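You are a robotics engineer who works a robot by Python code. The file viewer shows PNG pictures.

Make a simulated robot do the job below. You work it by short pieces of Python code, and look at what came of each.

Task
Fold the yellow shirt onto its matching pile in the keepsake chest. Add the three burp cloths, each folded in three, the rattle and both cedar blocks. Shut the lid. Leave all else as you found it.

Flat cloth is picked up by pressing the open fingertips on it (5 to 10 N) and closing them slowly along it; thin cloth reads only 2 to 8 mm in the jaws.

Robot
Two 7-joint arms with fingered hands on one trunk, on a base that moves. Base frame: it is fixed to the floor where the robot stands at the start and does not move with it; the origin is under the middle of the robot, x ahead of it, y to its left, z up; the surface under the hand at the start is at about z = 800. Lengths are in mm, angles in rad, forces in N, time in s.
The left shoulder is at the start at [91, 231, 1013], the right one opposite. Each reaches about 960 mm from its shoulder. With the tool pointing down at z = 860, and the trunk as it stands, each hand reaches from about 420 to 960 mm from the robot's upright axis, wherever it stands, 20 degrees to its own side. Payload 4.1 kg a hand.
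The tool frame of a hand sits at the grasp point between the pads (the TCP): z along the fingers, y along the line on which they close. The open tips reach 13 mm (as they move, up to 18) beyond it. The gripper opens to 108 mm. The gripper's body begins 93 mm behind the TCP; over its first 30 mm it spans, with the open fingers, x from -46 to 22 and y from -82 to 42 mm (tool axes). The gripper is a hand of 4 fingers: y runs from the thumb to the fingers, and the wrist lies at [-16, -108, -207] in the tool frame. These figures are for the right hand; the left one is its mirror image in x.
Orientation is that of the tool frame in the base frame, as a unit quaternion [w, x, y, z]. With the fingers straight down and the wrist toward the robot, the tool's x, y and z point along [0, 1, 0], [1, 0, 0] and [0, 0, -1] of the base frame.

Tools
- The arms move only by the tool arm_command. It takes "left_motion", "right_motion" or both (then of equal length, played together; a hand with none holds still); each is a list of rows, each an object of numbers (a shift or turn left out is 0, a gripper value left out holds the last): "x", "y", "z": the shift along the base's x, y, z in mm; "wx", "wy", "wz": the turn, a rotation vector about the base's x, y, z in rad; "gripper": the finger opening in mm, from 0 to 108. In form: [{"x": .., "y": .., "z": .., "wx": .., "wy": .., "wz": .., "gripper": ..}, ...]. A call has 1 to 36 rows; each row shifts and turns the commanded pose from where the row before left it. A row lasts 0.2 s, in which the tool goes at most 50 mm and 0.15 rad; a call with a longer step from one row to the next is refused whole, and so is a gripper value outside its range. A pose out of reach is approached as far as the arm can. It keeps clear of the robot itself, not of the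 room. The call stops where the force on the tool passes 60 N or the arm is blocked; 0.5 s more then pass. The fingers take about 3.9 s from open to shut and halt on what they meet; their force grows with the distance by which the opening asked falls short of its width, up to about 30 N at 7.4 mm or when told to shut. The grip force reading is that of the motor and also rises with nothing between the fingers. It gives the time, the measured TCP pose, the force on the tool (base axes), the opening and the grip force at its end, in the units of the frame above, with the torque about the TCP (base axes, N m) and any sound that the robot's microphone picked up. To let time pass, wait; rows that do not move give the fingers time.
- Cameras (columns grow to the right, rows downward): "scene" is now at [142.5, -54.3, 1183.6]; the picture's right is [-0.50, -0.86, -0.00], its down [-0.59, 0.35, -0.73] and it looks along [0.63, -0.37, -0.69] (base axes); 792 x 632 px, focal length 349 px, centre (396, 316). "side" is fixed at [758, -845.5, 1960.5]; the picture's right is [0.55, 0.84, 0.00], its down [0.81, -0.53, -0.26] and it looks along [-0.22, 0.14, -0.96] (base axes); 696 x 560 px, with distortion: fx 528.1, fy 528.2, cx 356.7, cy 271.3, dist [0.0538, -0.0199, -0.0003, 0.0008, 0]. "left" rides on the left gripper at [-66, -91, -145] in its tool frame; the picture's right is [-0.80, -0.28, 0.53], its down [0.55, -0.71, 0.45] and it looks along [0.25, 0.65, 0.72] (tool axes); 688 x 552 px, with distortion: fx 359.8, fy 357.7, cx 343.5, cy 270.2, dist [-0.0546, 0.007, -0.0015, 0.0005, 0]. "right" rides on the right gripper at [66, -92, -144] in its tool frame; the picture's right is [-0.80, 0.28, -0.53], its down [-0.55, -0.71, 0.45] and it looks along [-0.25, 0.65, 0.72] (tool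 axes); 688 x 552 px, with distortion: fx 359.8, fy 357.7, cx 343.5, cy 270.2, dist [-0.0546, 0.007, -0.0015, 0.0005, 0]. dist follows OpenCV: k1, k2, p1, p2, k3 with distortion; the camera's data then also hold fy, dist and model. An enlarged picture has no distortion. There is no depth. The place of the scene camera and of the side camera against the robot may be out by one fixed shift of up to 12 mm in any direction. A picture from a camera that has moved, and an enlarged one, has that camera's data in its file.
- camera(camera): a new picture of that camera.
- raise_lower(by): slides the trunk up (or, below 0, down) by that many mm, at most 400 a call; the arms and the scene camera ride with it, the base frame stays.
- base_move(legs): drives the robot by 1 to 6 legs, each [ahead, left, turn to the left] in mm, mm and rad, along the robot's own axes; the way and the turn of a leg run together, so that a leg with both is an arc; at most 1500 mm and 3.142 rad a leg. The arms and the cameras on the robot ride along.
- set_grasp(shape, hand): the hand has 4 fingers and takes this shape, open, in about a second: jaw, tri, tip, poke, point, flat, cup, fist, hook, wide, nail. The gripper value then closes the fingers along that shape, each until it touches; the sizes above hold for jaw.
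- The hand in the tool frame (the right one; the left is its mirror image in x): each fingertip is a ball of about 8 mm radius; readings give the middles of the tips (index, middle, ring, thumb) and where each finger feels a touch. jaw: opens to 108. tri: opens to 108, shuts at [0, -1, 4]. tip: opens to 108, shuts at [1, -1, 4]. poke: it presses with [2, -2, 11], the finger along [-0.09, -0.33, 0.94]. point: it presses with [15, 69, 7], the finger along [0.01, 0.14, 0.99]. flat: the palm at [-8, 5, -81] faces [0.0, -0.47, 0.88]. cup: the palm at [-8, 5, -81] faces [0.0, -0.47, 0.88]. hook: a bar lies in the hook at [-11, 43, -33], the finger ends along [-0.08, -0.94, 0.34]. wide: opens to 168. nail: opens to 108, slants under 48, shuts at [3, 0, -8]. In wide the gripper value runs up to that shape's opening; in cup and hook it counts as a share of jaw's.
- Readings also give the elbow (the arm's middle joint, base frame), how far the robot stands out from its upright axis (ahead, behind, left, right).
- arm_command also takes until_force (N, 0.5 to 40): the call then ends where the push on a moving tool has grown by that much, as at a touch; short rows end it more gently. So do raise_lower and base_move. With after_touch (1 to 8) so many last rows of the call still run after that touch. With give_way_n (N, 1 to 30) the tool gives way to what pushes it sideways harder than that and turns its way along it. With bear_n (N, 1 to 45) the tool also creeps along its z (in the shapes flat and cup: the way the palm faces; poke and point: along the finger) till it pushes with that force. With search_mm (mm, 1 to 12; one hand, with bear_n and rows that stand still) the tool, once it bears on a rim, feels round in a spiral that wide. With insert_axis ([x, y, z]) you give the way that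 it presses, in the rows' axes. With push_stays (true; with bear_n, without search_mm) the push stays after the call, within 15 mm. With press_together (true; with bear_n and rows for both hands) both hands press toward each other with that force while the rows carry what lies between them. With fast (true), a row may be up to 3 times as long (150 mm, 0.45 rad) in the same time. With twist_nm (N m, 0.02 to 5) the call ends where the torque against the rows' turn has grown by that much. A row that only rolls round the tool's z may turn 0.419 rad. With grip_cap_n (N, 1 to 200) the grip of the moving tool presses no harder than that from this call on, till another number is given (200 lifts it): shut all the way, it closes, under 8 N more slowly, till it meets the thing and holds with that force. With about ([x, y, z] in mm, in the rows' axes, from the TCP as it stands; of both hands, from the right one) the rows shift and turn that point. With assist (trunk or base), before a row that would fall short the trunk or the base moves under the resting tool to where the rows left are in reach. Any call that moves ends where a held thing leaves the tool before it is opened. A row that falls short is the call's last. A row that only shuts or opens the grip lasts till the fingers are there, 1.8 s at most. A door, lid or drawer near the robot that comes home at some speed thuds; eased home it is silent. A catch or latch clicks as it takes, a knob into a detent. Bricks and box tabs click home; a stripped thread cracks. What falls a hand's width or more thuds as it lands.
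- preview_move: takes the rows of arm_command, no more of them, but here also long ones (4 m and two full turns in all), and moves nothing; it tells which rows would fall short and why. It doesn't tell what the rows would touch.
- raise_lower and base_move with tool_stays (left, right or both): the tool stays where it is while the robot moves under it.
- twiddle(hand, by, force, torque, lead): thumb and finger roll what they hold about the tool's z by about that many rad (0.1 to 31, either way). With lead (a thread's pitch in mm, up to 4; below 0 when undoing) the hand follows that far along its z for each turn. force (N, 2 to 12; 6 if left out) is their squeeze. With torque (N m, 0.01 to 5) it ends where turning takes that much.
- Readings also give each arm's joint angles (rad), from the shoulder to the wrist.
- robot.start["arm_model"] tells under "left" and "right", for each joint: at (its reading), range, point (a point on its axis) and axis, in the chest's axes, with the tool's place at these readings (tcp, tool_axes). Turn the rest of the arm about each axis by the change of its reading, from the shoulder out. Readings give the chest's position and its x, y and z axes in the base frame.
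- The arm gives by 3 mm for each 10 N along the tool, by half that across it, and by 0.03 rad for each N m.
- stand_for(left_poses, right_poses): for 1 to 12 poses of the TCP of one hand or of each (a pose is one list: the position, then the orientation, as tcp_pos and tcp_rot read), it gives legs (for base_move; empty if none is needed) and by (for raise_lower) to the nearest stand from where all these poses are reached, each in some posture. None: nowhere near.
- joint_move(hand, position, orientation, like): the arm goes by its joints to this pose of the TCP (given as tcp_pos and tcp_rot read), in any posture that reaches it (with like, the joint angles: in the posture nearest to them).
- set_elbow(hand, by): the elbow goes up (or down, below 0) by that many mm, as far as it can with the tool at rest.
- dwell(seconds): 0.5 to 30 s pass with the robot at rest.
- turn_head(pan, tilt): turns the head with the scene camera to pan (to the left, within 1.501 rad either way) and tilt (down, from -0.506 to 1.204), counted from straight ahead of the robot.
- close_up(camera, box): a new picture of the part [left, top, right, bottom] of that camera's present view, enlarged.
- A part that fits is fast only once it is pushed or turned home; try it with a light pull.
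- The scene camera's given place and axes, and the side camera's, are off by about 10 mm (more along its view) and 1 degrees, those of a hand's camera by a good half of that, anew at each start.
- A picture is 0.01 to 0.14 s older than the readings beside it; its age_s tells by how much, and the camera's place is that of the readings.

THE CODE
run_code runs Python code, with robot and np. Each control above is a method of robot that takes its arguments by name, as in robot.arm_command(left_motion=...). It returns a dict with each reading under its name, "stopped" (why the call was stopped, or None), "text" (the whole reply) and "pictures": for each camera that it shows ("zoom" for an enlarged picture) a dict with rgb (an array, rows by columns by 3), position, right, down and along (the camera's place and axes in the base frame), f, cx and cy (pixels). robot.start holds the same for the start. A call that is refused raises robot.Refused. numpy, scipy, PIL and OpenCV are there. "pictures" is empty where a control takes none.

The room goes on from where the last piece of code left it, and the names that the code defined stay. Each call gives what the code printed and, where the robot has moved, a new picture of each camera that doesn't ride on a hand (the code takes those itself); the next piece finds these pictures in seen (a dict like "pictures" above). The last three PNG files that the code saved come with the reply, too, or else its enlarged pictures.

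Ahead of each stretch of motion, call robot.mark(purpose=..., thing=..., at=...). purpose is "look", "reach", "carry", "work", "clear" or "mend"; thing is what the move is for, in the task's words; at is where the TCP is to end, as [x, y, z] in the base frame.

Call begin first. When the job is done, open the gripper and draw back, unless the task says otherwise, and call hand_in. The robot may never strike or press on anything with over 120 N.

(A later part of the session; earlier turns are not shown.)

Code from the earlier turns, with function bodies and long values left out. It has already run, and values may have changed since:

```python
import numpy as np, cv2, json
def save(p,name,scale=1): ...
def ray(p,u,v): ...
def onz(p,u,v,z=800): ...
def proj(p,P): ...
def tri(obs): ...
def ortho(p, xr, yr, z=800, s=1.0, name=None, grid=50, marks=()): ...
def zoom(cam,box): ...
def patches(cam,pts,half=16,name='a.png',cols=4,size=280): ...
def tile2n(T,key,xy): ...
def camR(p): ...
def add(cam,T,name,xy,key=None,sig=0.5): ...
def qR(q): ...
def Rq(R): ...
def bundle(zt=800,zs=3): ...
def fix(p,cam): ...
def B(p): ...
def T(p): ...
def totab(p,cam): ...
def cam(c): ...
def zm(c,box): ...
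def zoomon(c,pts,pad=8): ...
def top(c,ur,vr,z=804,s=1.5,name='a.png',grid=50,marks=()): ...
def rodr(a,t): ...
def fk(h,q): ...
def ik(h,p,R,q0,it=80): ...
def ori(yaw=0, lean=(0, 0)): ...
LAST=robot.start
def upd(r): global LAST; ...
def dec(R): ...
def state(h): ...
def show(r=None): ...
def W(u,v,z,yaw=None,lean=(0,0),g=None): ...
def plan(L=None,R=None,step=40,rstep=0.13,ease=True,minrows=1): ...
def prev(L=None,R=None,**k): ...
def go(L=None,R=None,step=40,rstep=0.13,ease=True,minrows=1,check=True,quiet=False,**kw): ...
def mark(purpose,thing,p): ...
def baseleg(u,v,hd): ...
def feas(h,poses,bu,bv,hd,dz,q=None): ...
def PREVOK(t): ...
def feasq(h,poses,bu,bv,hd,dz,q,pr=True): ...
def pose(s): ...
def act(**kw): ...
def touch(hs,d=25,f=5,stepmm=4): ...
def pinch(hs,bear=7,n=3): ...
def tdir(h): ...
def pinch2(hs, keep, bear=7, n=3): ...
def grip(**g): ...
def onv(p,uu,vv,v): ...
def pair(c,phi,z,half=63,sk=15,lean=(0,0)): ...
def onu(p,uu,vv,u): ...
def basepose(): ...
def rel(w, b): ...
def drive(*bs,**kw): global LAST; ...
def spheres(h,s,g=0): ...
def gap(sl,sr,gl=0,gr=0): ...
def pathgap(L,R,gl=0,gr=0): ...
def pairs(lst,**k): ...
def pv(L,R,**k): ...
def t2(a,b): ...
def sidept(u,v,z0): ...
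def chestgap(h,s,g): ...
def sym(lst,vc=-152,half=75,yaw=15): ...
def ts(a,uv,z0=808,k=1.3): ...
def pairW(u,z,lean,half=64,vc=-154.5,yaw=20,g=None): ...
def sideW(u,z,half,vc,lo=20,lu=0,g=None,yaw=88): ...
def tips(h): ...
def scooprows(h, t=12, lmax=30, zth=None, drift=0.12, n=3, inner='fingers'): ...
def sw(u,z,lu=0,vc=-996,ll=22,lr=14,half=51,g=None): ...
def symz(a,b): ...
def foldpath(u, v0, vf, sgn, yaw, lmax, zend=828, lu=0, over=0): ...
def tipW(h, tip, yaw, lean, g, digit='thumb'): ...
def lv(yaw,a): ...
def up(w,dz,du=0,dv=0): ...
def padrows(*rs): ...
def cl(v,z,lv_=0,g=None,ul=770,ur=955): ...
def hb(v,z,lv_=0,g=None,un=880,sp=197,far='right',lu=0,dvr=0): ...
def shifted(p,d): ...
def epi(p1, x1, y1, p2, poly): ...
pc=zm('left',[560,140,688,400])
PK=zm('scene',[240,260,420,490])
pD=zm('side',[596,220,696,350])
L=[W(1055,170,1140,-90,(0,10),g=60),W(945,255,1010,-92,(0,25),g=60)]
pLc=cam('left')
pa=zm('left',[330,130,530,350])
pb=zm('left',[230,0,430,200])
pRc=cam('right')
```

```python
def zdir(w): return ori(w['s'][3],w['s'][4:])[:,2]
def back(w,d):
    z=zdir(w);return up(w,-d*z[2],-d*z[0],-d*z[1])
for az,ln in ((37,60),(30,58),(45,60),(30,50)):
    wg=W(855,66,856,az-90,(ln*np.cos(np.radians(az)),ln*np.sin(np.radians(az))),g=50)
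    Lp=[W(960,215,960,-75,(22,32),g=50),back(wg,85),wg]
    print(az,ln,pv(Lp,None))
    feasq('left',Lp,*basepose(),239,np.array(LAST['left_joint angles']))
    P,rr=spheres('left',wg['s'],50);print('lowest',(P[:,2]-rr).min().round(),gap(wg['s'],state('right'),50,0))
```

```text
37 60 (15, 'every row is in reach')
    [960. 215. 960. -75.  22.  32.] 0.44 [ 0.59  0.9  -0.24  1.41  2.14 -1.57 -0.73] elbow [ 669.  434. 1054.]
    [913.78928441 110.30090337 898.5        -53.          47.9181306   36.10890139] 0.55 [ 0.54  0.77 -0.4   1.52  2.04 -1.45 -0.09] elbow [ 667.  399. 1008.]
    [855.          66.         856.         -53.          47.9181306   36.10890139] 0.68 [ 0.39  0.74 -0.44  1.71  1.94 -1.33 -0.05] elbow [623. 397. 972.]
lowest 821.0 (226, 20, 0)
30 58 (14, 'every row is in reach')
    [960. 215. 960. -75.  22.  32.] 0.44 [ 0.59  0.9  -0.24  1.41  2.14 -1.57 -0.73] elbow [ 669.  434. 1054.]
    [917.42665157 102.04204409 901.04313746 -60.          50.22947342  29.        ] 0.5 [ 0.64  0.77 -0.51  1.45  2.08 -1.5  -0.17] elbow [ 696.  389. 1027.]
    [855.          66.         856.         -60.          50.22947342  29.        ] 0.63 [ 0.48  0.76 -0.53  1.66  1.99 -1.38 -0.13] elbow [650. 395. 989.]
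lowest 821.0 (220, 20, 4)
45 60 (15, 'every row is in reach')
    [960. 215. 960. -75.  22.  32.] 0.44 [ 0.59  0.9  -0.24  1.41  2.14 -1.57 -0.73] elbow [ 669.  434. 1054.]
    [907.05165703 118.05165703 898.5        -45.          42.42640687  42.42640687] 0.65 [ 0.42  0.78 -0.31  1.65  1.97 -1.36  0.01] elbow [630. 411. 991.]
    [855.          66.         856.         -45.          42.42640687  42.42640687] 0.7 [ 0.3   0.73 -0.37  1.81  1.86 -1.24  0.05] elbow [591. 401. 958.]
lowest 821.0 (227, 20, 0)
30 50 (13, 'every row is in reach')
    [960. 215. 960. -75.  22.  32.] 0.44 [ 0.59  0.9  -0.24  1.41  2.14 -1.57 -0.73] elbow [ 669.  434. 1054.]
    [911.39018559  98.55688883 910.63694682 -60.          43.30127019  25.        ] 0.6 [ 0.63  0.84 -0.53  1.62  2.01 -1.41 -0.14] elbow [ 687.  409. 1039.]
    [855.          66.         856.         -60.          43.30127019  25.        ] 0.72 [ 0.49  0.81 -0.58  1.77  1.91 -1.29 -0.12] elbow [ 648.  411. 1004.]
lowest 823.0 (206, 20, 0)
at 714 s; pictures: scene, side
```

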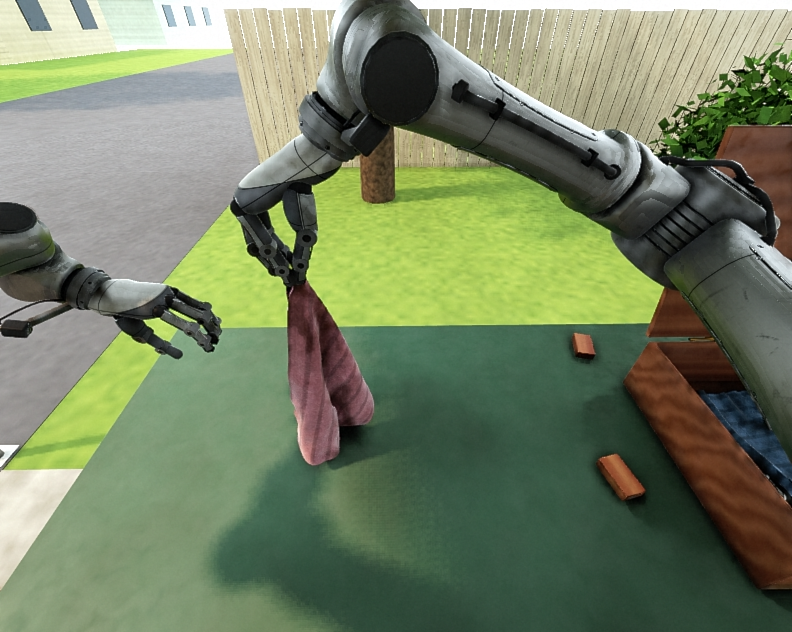

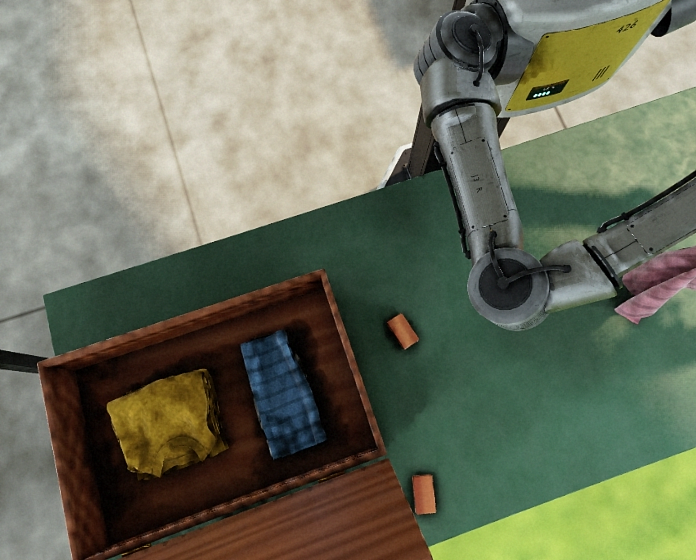

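```python
az,ln=33,60
wg=W(855,66,856,az-90,(ln*np.cos(np.radians(az)),ln*np.sin(np.radians(az))),g=50)
Lp=[W(958,205,955,-75,(24,32),g=50),back(wg,95)]
mark('mend','pink burp cloth',wg['s'][:3])
go(Lp,None,step=34)
pLc=cam('left');save(pLc,'a.png',1.5)
pe=zoomon('left',[[820,40,800],[930,90,930],[820,90,930],[930,40,800],[880,90,800]]);save(pe,'b.png',1.5)
PK=zm('scene',[250,340,390,480]);save(PK,'c.png',1.3)
```

```text
t 717.1 stopped: None
  left [923.9 110.6 903.8 -56.8  50.5  32.7] F [-0.4 -0.4  0.5] w 50.2 gf 0.2 elbow [ 727.  424. 1126.]
  right [ 876.1   40.8 1199.7   90.2    0.2    0.3] F [-0.3  1.5 -1. ] w 0.0 gf 19.5 elbow [ 854. -380. 1267.]
  base [383.  -79.1] -0.3 chest z 1226.4
at 717 s; pictures: scene, side, a.png, b.png, c.png
```

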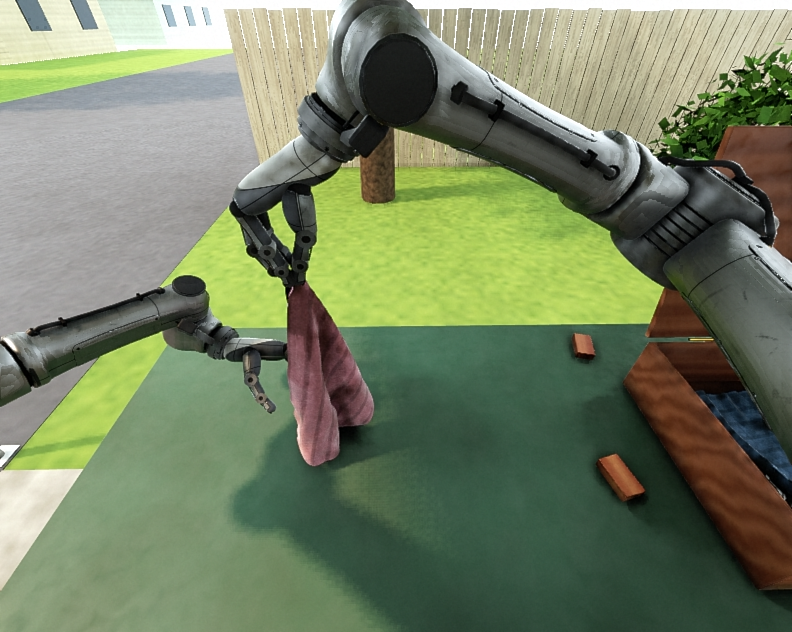

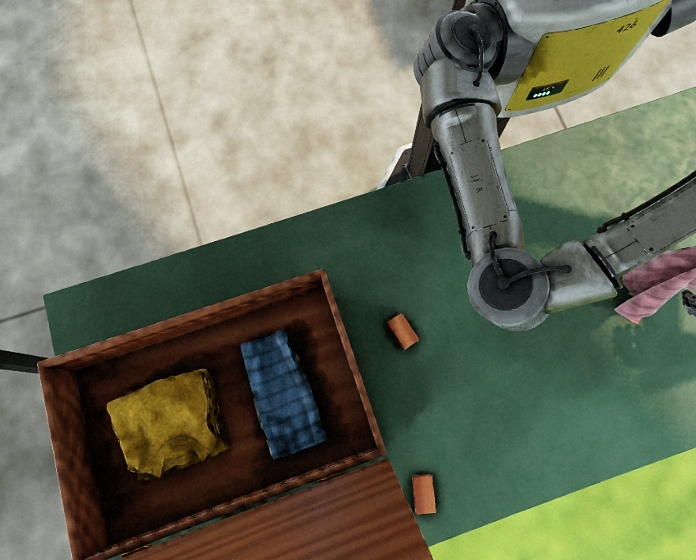

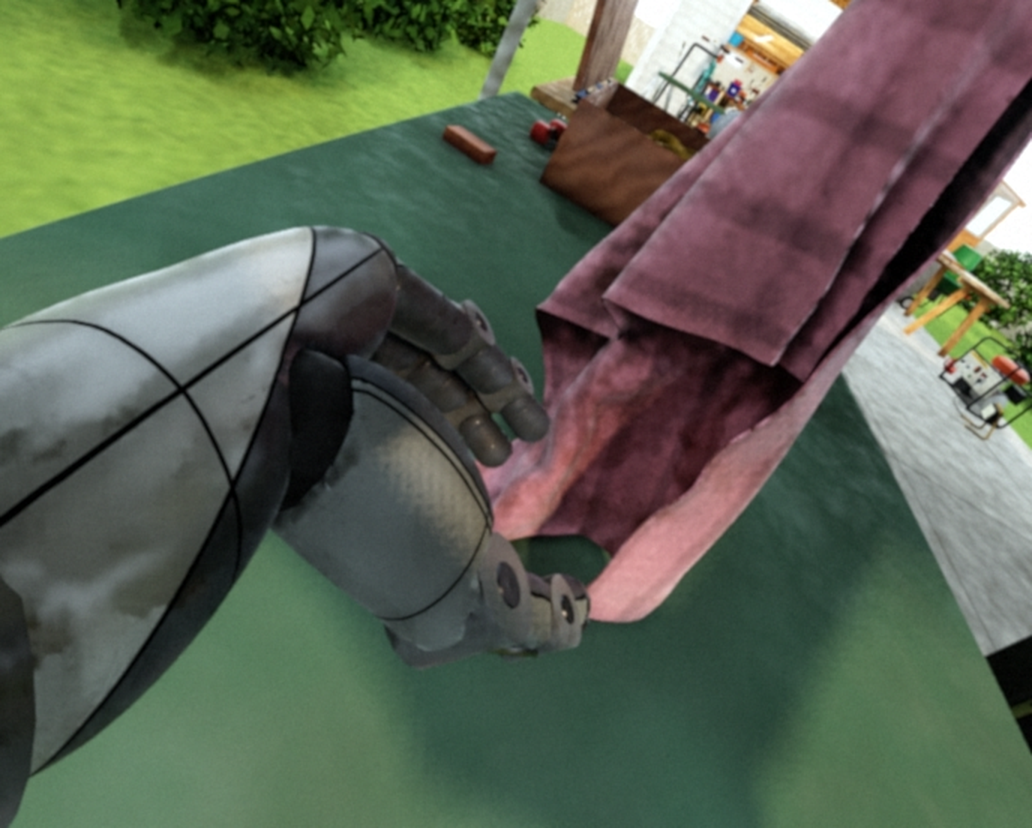

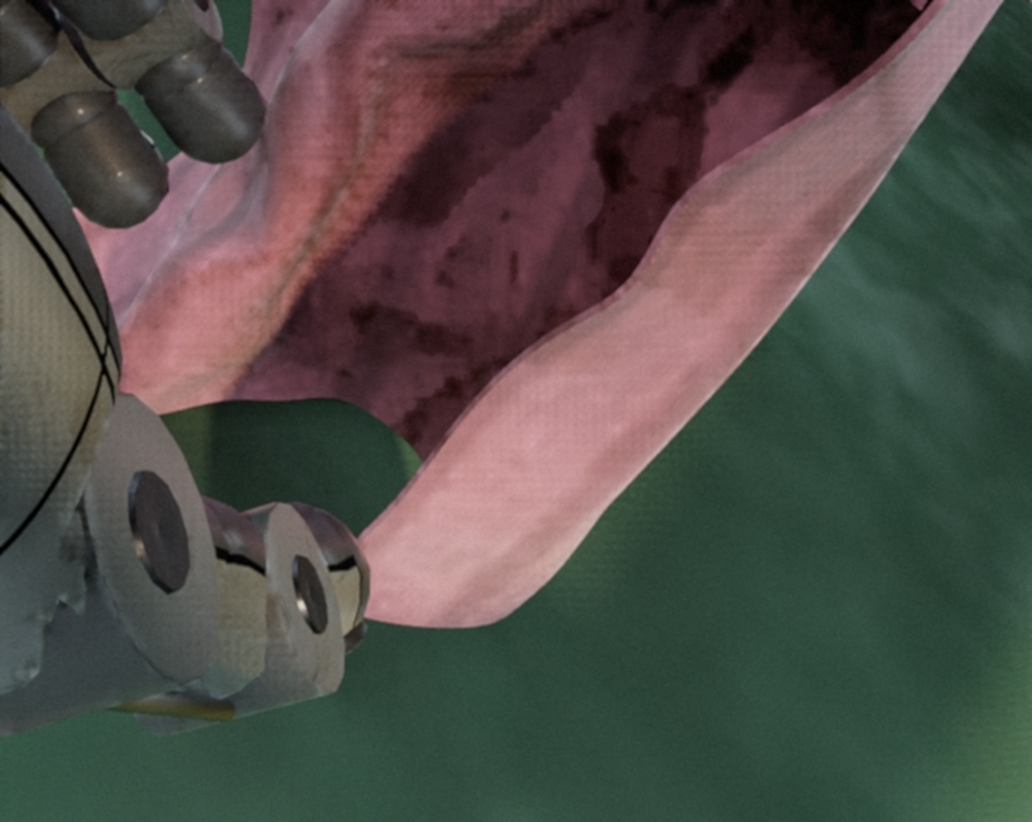

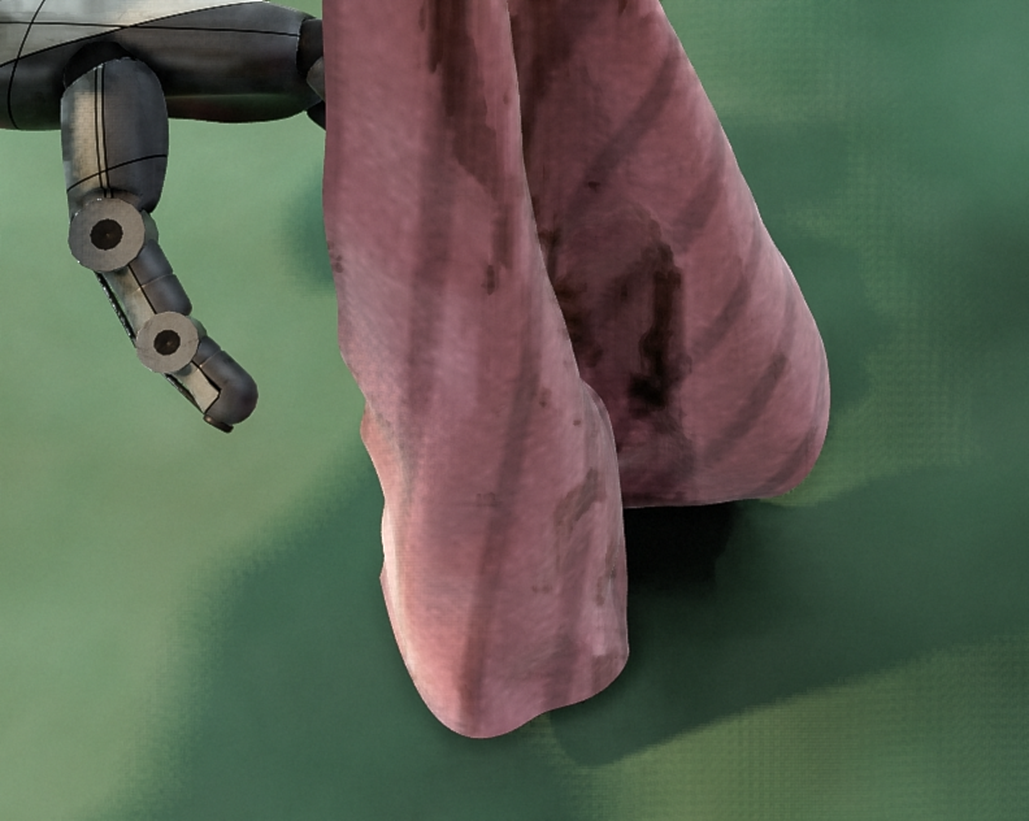

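```python
print('D',tri([(pa,770/1.6,710/1.6),(PK,380/1.3,577/1.3)]))
poly=[np.array(q)/1.5 for q in ((345,552),(358,537),(422,465),(470,402),(520,353),(580,315),(625,285),(672,210),(730,155),(850,80))]
for x,y in ((745,680),(715,635),(690,600),(655,550),(622,485),(585,440)):
    print(epi(pa,x/1.6,y/1.6,pe,poly))
print('bottom edge',[epi(pa,x/1.6,y/1.6,pe,[np.array(q)/1.5 for q in ((368,620),(430,628),(490,624),(530,598),(560,567))]) for x,y in ((820,678),(860,640),(885,595))])
print('A',tri([(pa,480/1.6,325/1.6),(pLc,773/1.5,366/1.5)]),tri([(pa,508/1.6,298/1.6),(pLc,803/1.5,383/1.5)]))
print('ridge',tri([(pa,590/1.6,690/1.6),(pe,215/1.5,170/1.5)]))
```

```text
D (array([876.87370613,  92.95393592, 849.9122221 ]), [2.7, 2.7])
(array([875. ,  81.1, 850.9]), 0.0)
(array([874.6,  78.2, 866.4]), 0.0)
(array([874.6,  75.8, 878.4]), 0.0)
(array([874.6,  73.6, 895.9]), 0.0)
(array([872.1,  75.5, 918.6]), 0.0)
(array([873.1,  72.6, 933.7]), 0.0)
bottom edge [(array([858.7,  80.8, 838. ]), 0.0), (array([843.6,  71.1, 833.8]), 0.0), (array([829.9,  58.2, 832. ]), 0.0)]
A (array([877.81177413,  66.5107515 , 973.41631897]), [0.3, 0.3]) (array([868.88945635,  71.38797534, 976.03079771]), [0.3, 0.3])
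ridge (array([914.90511119, -26.45168069, 809.61971881]), [10.2, 10.2])
at 717 s; pictures: none, as the robot has not moved
```

```python
wg=W(858,77,860,az-90,(ln*np.cos(np.radians(az)),ln*np.sin(np.radians(az))),g=44)
mark('mend','pink burp cloth',wg['s'][:3])
go([back(wg,40),wg],None,step=18)
save(cam('left'),'a.png',1.3)
r=grip(left=0);show(r)
r=act(left_motion=[{'z':0.0}]*2);show(r)
print(LAST['left_fingertips'])
save(cam('left'),'b.png',1.3)
PK=zm('scene',[250,340,390,480]);save(PK,'c.png',1.3)
```

```text
t 718.9 stopped: None
  left [858.4  77.2 859.8 -57.   50.1  32.5] F [ 0.  -1.2  1.6] w 42.7 gf 0.1 elbow [ 701.  440. 1108.]
  right [ 876.2   40.5 1199.8   90.2    0.1    0.4] F [-0.3  1.2 -0.5] w 0.0 gf 20.1 elbow [ 854. -380. 1266.]
  base [383.  -79.1] -0.3 chest z 1224.6
t 722.2 stopped: None
  left [858.6  77.3 859.9 -57.   50.1  32.5] F [ 0.  -1.2  1.9] w 0.0 gf 20.4 elbow [ 701.  440. 1108.]
  right [ 876.2   40.6 1199.6   90.2    0.2    0.3] F [-0.3  1.2 -0.8] w 0.0 gf 20.4 elbow [ 854. -380. 1266.]
  base [383.  -79.2] -0.3 chest z 1224.6
t 723.2 stopped: None
  left [858.6  77.3 859.9 -57.   50.1  32.5] F [ 0.  -1.2  1.8] w 0.0 gf 20.5 elbow [ 701.  440. 1108.]
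  right [ 876.2   40.6 1199.7   90.2    0.2    0.3] F [-0.2  1.2 -0.8] w 0.0 gf 20.1 elbow [ 854. -380. 1266.]
  base [383.  -79.2] -0.3 chest z 1224.6
[[-8.6, 2.7, 3.8], [8.5, 1.7, 5.5], [27.4, 0.1, -0.1], [-1.0, -8.6, 4.7]]
at 723 s; pictures: scene, side, a.png, b.png, c.png
```

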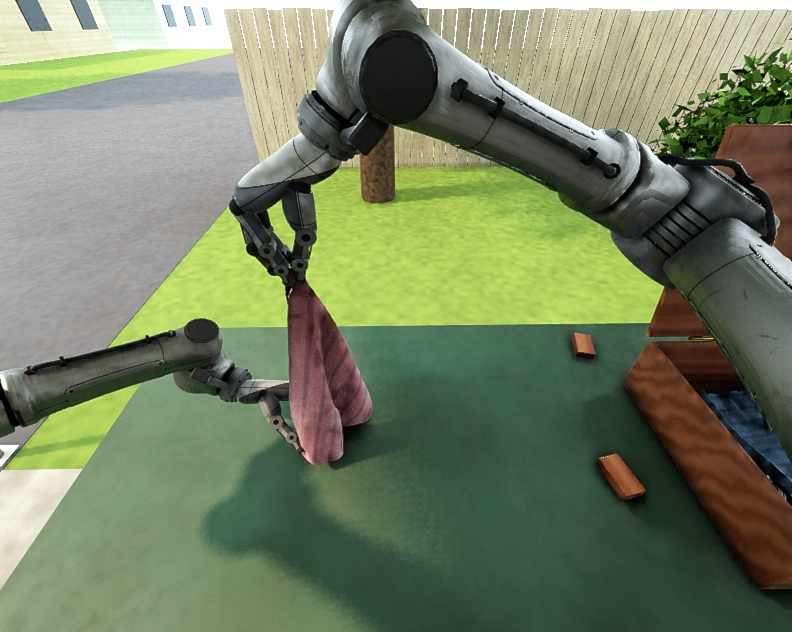

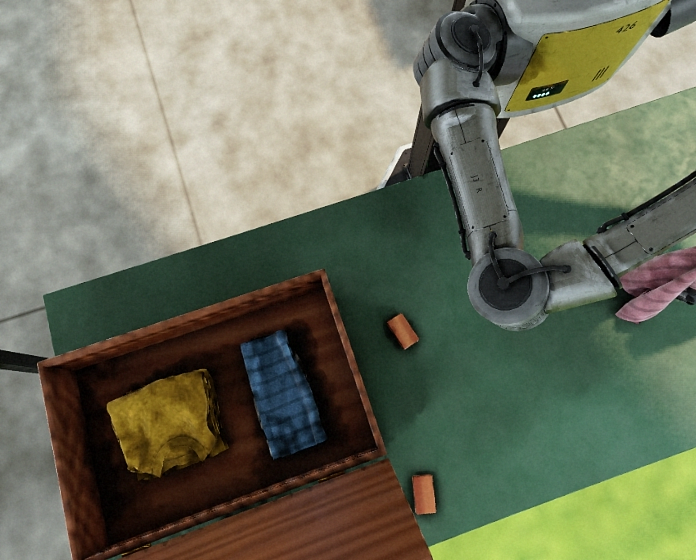

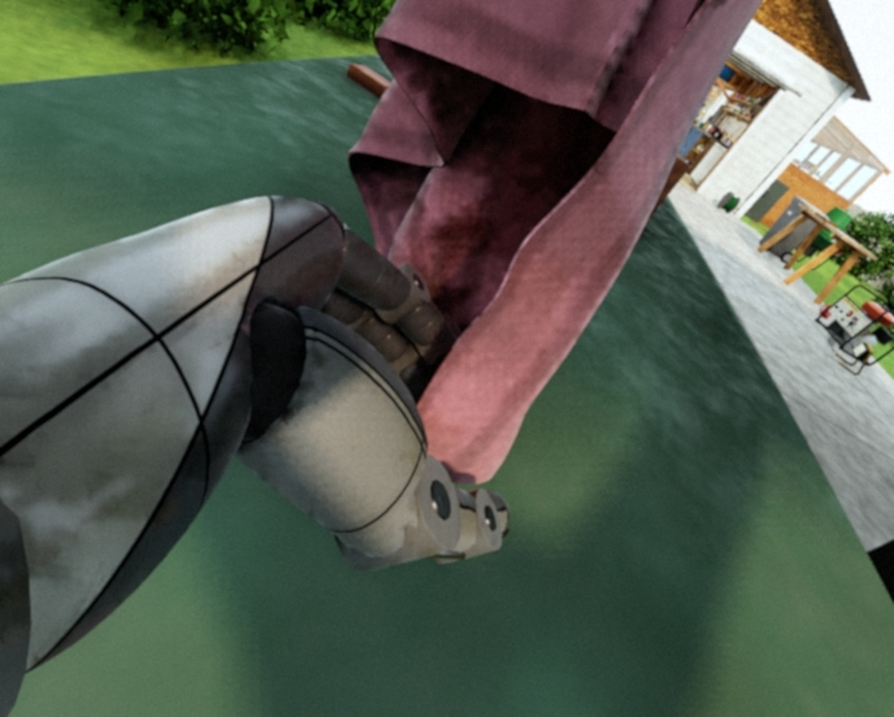

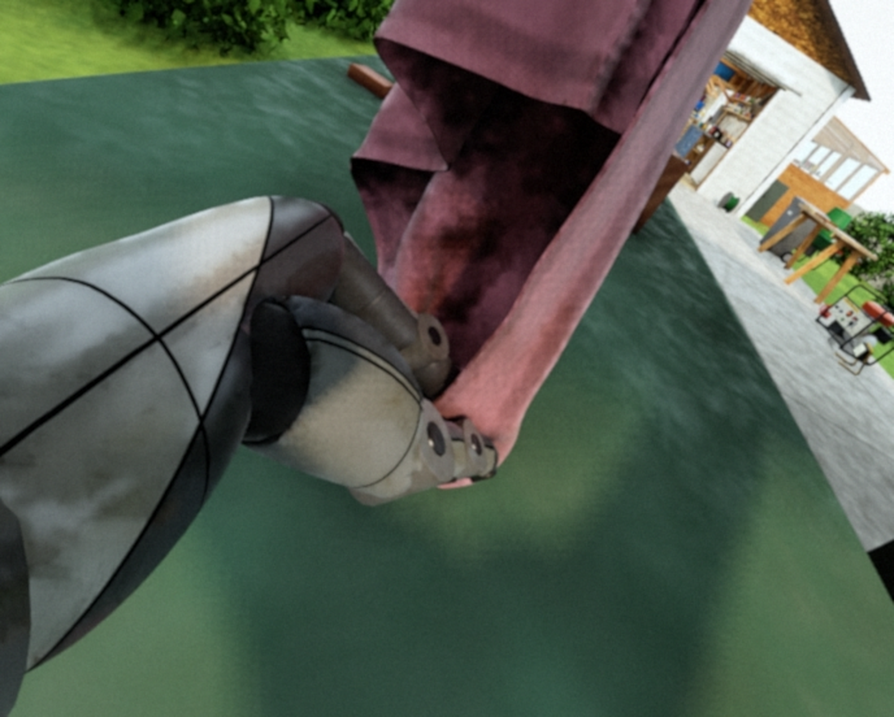

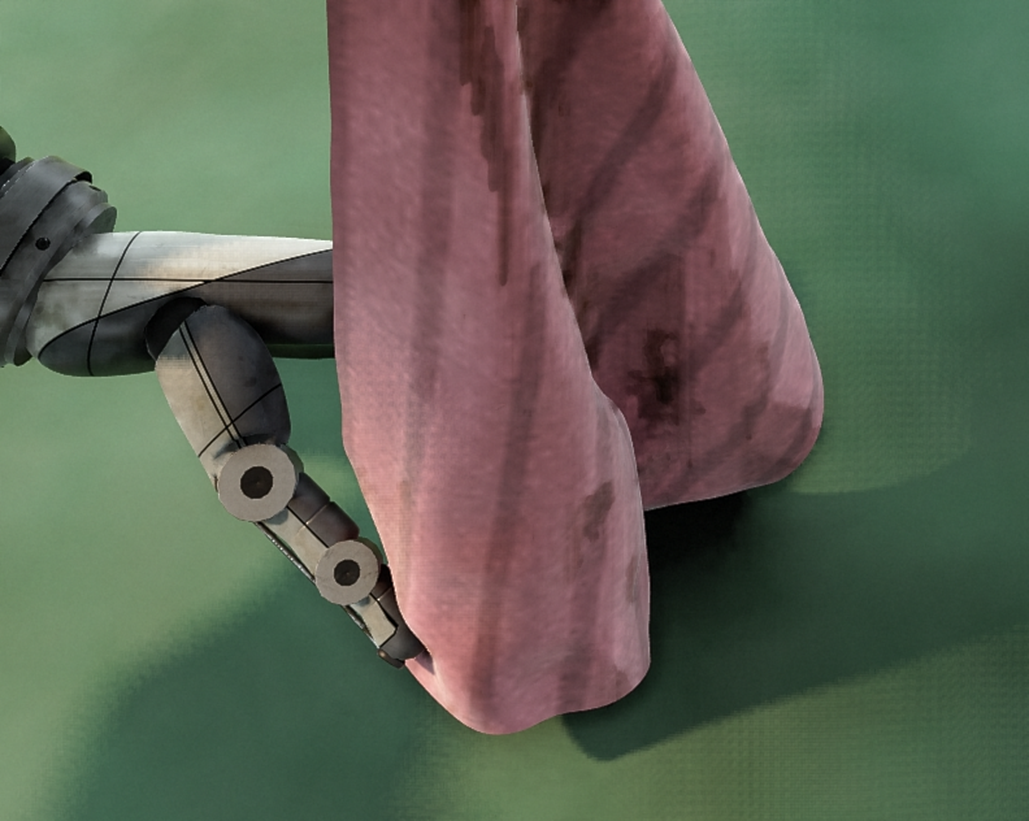

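```python
L=[W(893,122,902,-45,(36,24)),W(988,113,992,-22,(16,8)),W(1115,41,1092,0,(0,-8))]
R=[W(903,-44,1188,65,(0,-16)),W(988,-174,1158,30,(0,-30)),W(1115,-291,1092,0,(0,-40))]
print([np.linalg.norm(a['s'][:3]-b['s'][:3]).round() for a,b in zip(L,R)])
out,_=plan(L,R,step=26)
pl=state('left')[:3].copy();pr=state('right')[:3].copy();dd=[]
for a,b in zip(out['left_motion'],out['right_motion']):
    pl+=T([a['x'],a['y'],a['z']]);pr+=T([b['x'],b['y'],b['z']]);dd.append(round(np.linalg.norm(pl-pr)))
print(dd)
print(pv(L,R,step=26),pathgap(L,R))
feasq('right',R,*basepose(),239,np.array(LAST['right_joint angles']));feasq('left',L,*basepose(),239,np.array(LAST['left_joint angles']))
```

```text
[np.float64(331.0), np.float64(332.0), np.float64(332.0)]
[338, 333, 332, 332, 330, 328, 326, 325, 326, 328, 331, 333, 333, 331, 329, 327, 327, 329, 332]
(19, 'every row is in reach') [(224, 20, 0), (232, 20, 0), (243, 20, 0)]
    [ 903.  -44. 1188.   65.    0.  -16.] 0.28 [ 1.31  0.88 -0.85  2.24  1.4  -1.01  0.58] elbow [ 795. -515. 1239.]
    [ 988. -174. 1158.   30.    0.  -30.] 0.31 [ 1.03  1.12 -0.76  2.2   1.23 -0.88  0.98] elbow [ 715. -605. 1200.]
    [1115. -291. 1092.    0.    0.  -40.] 0.74 [ 0.96  1.08 -0.76  1.78  1.33 -0.86  1.07] elbow [ 713. -602. 1174.]
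    [893. 122. 902. -45.  36.  24.] 0.64 [ 0.61  1.06 -0.69  1.87  1.9  -1.12  0.09] elbow [ 653.  464. 1089.]
    [988. 113. 992. -22.  16.   8.] 0.47 [ 1.06  1.15 -1.05  2.05  1.32 -1.1   0.83] elbow [ 718.  450. 1202.]
    [1115.   41. 1092.    0.    0.   -8.] 0.68 [ 1.6   0.85 -1.48  1.77  1.05 -1.33  1.32] elbow [ 817.  314. 1313.]
at 723 s; pictures: scene, side
```

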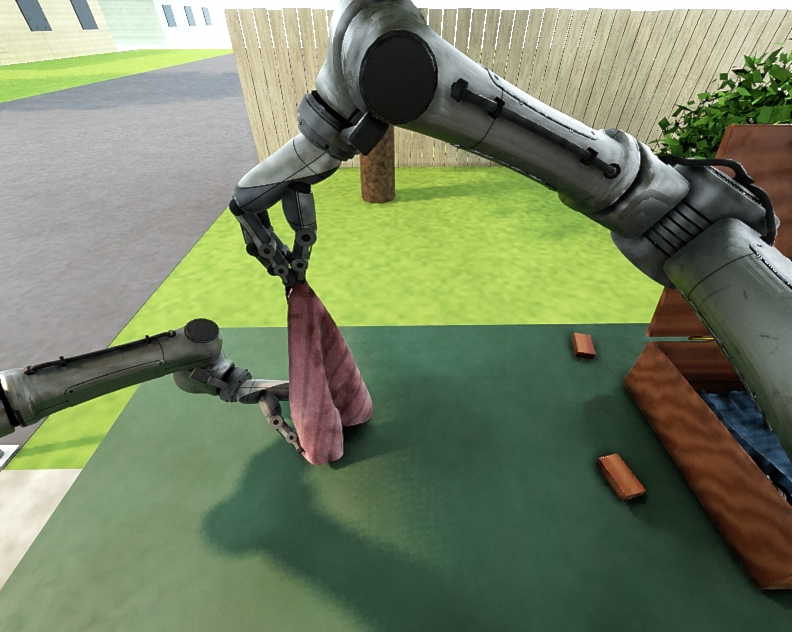

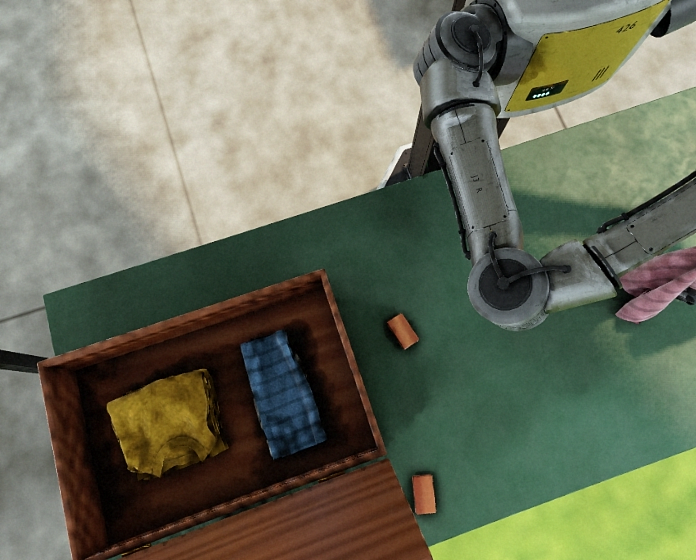

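```python
mark('work','pink burp cloth',[1115,41,1092])
go(L,R,step=24)
robot.dwell(seconds=0.6) if False else None
PK=zoomon('scene',[[1115,100,790],[1115,-340,1120],[1000,100,790],[1000,-340,790]]);save(PK,'a.png',1.3)
pD=zoomon('side',[[1050,100,790],[1170,-340,1120],[1170,100,790],[1050,-340,790]]);save(pD,'b.png',1.3)
```

```text
t 728.7 stopped: None
  left [1115.    40.8 1092.    -0.2    0.1   -7.9] F [ 0.7 -2.4  0.8] w 0.0 gf 19.7 elbow [ 816.  317. 1328.]
  right [1114.3 -292.9 1091.6   -0.5   -0.3  -39.8] F [-2.3  1.5 -0.5] w 0.0 gf 19.4 elbow [ 717. -592. 1125.]
  base [383.  -79.2] -0.3 chest z 1225.5
at 730 s; pictures: scene, side, a.png, b.png
```

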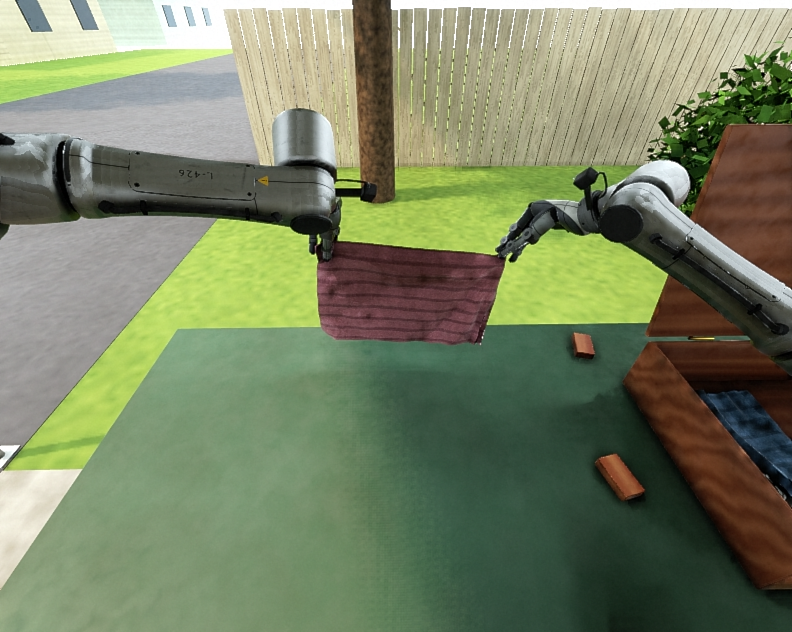

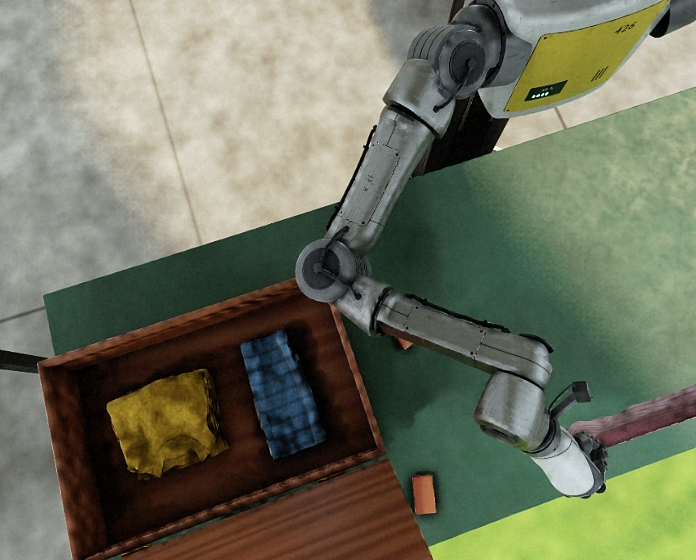

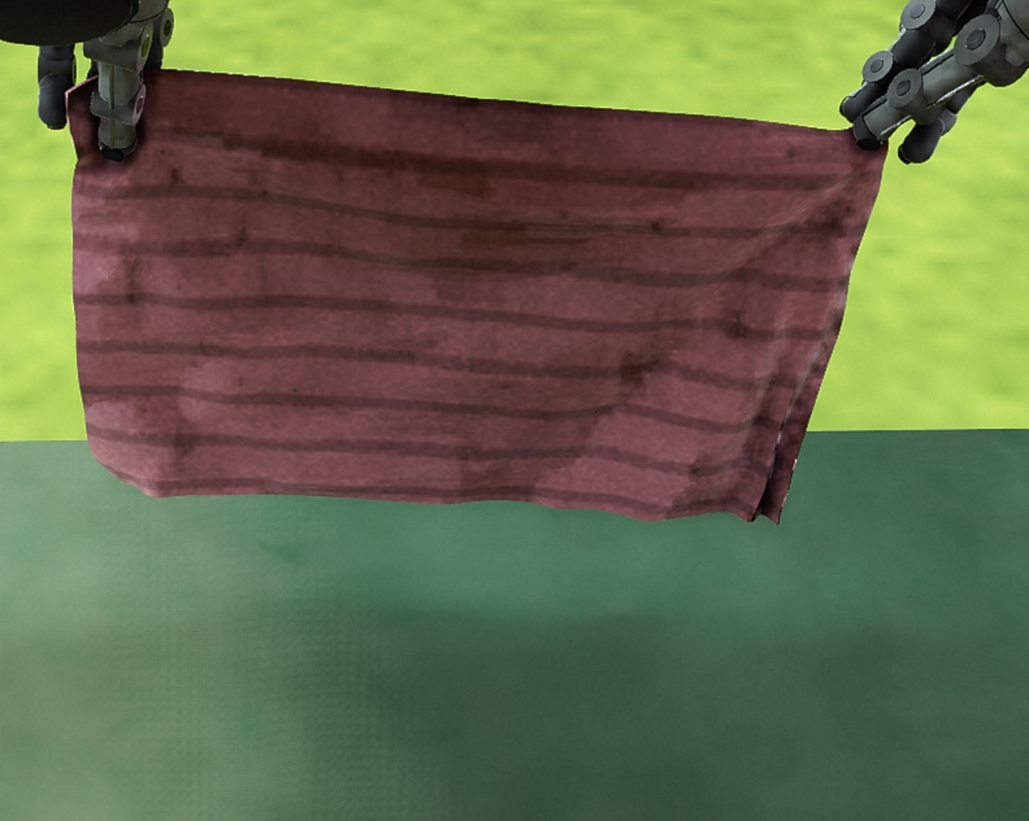

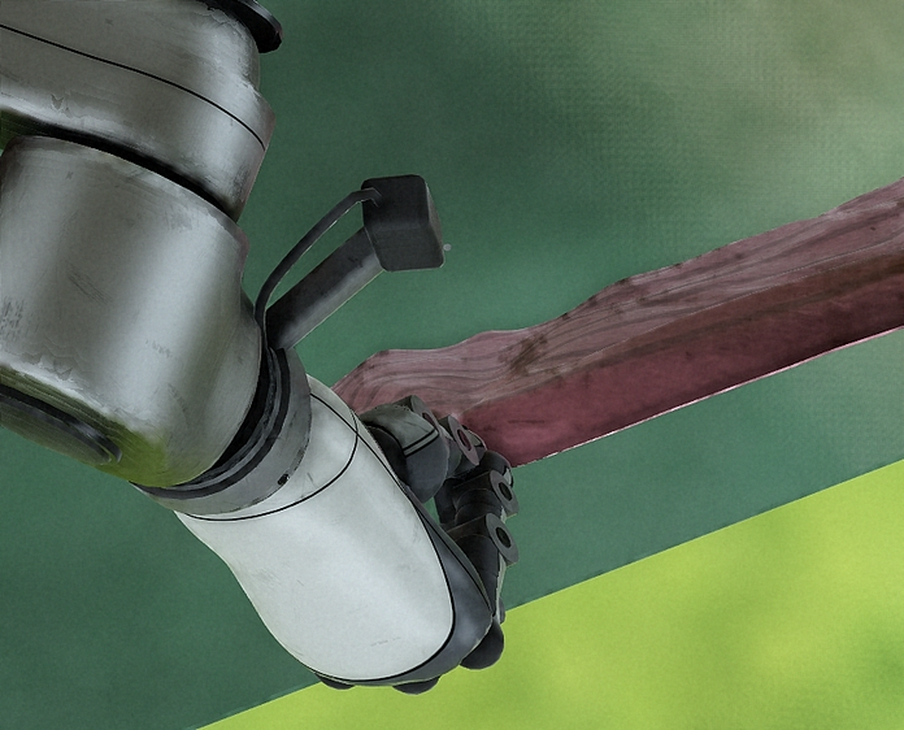

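```python
for nm,(x,y) in (('BL',(150,495)),('BLs',(90,450)),('mid',(450,502)),('BR',(778,522)),('TL',(160,70)),('TLc',(68,92)),('TR',(850,130)),('R',(886,145))):
    print(nm,onu(PK,x/1.3,y/1.3,1115).round())
pRc=cam('right');save(pRc,'a.png',1.4);pLc=cam('left');save(pLc,'b.png',1.4)
pq=zoomon('scene',[[1115,-230,820],[1115,-330,1120]]);save(pq,'c.png',1.3)
```

```text
BL [1115.   48.  869.]
BLs [1115.   75.  901.]
mid [1115. -111.  861.]
BR [1115. -290.  843.]
TL [1115.   15. 1118.]
TLc [1115.   56. 1108.]
TR [1115. -284. 1086.]
R [1115. -301. 1078.]
at 730 s; pictures: a.png, b.png, c.png
```

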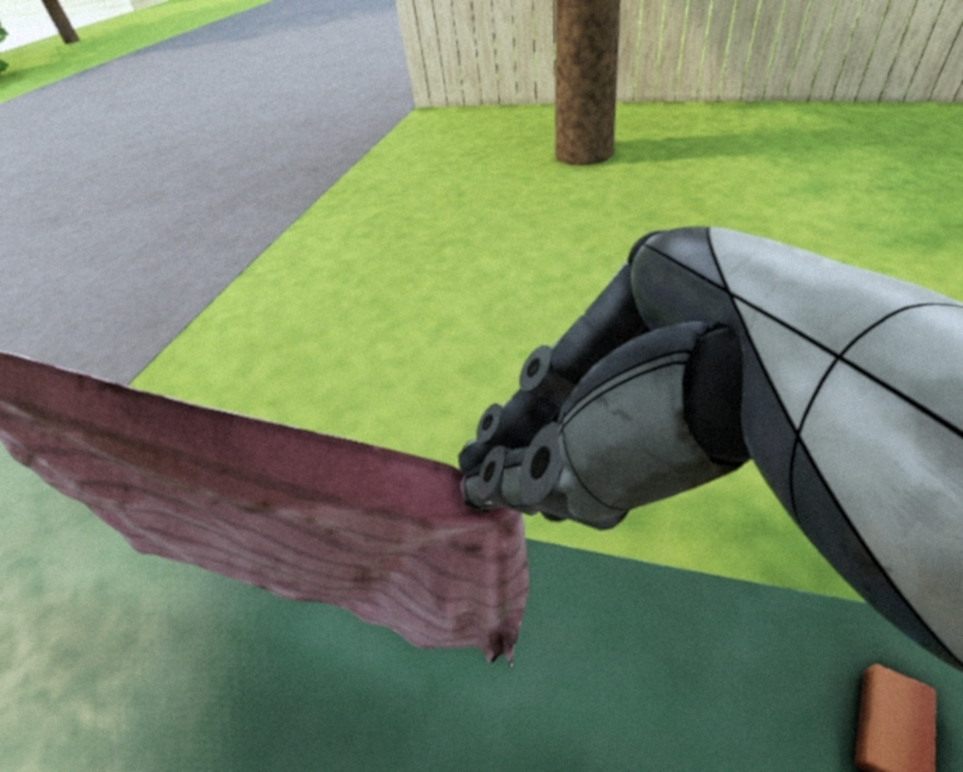

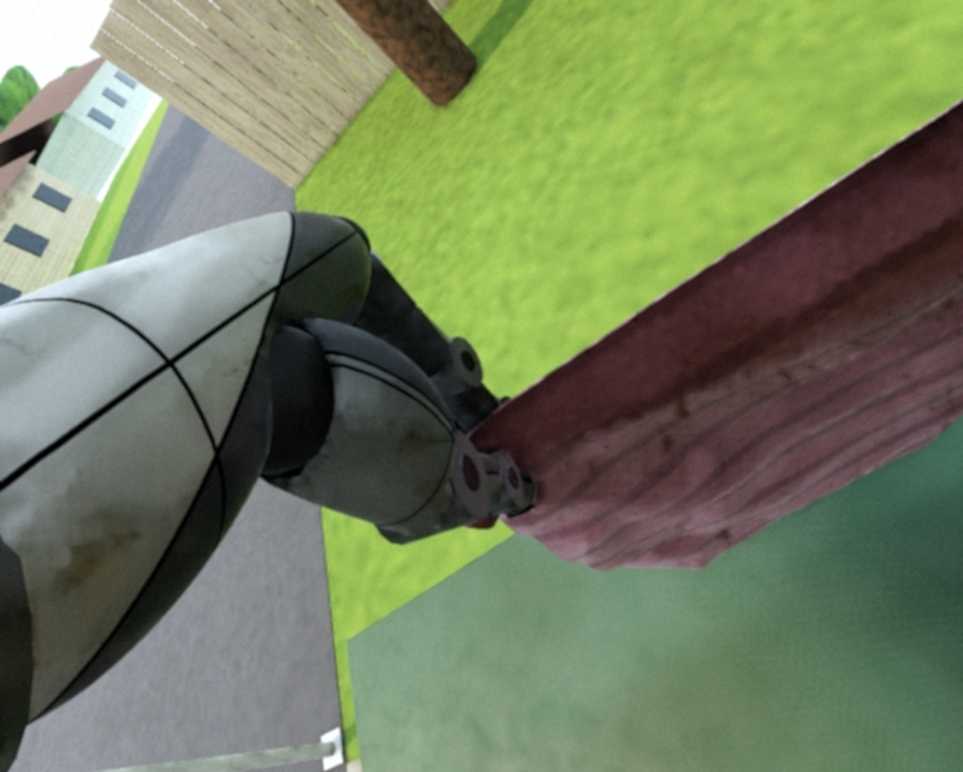

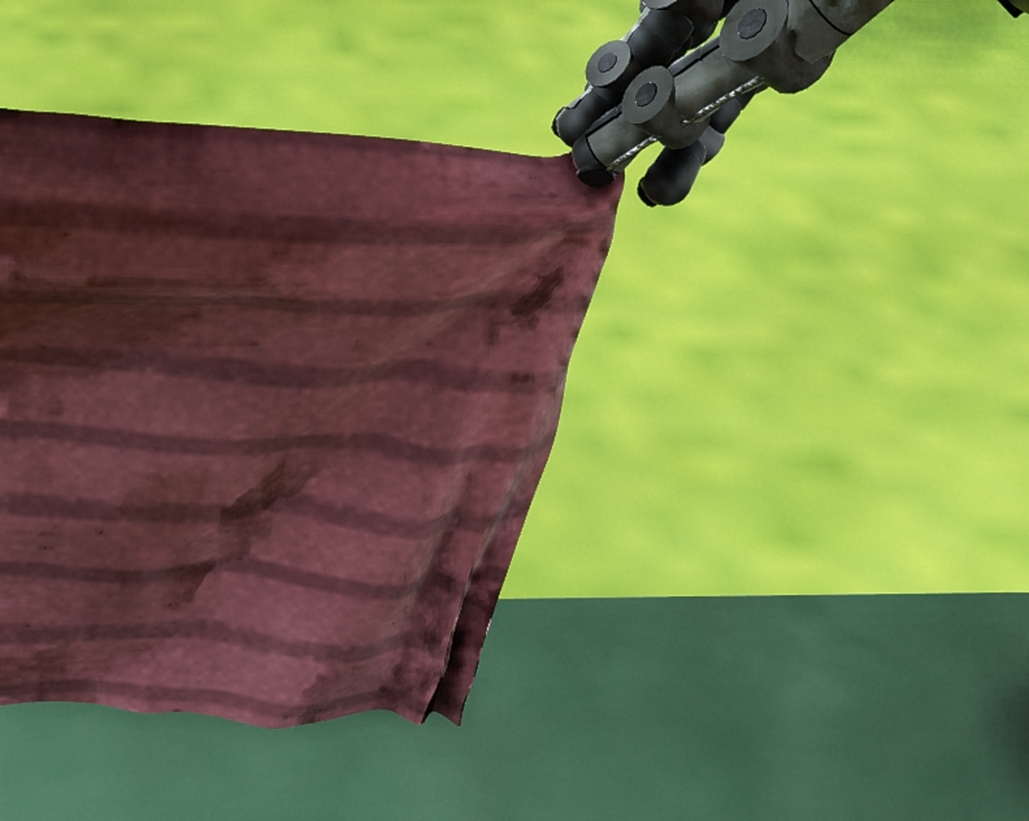

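```python
L=[W(1096,41,1040,0,(-2,-8)),W(1058,41,1010,0,(-5,-6)),W(1008,41,967,0,(-10,-4)),W(937,41,895,0,(-17,-2)),W(880,41,832,0,(-24,0))]
R=[W(1095,-291,1062,0,(-2,-38)),W(1055,-291,1032,0,(-5,-34)),W(1000,-291,985,0,(-9,-28)),W(920,-291,905,0,(-14,-20)),W(854,-291,834,0,(-18,-12))]
print(pv(L,R,step=24))
feasq('right',R,*basepose(),239,np.array(LAST['right_joint angles']));feasq('left',L,*basepose(),239,np.array(LAST['left_joint angles']))
```

```text
(18, 'every row is in reach')
    [1095. -291. 1062.    0.   -2.  -38.] 0.65 [ 0.8   1.02 -0.62  1.87  1.15 -0.92  1.1 ] elbow [ 696. -601. 1125.]
    [1055. -291. 1032.    0.   -5.  -34.] 0.48 [ 0.69  1.08 -0.66  2.03  0.94 -0.89  1.23] elbow [ 664. -620. 1113.]
    [1000. -291.  985.    0.   -9.  -28.] 0.31 [ 0.52  1.08 -0.68  2.2   0.61 -0.93  1.35] elbow [ 621. -631. 1081.]
    [ 920. -291.  905.    0.  -14.  -20.] 0.19 [ 0.25  1.02 -0.77  2.32  0.12 -0.98  1.43] elbow [ 549. -628. 1025.]
    [ 854. -291.  834.    0.  -18.  -12.] 0.21 [ 0.01  0.9  -0.84  2.3  -0.29 -1.    1.39] elbow [ 471. -602.  970.]
    [1096.   41. 1040.    0.   -2.   -8.] 0.65 [ 1.5   0.85 -1.5   1.86  0.89 -1.33  1.43] elbow [ 815.  327. 1277.]
    [1058.   41. 1010.    0.   -5.   -6.] 0.49 [ 1.39  0.89 -1.47  2.02  0.72 -1.38  1.55] elbow [ 804.  351. 1243.]
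    [1008.   41.  967.    0.  -10.   -4.] 0.34 [ 1.18  0.89 -1.43  2.18  0.44 -1.48  1.64] elbow [ 783.  373. 1176.]
    [937.  41. 895.   0. -17.  -2.] 0.27 [ 0.61  0.72 -1.16  2.24 -0.11 -1.59  1.4 ] elbow [682. 368. 991.]
    [880.  41. 832.   0. -24.   0.] 0.35 [ 0.06  0.45 -0.9   2.16 -0.58 -1.27  1.08] elbow [499. 306. 873.]
at 730 s; pictures: scene, side
```

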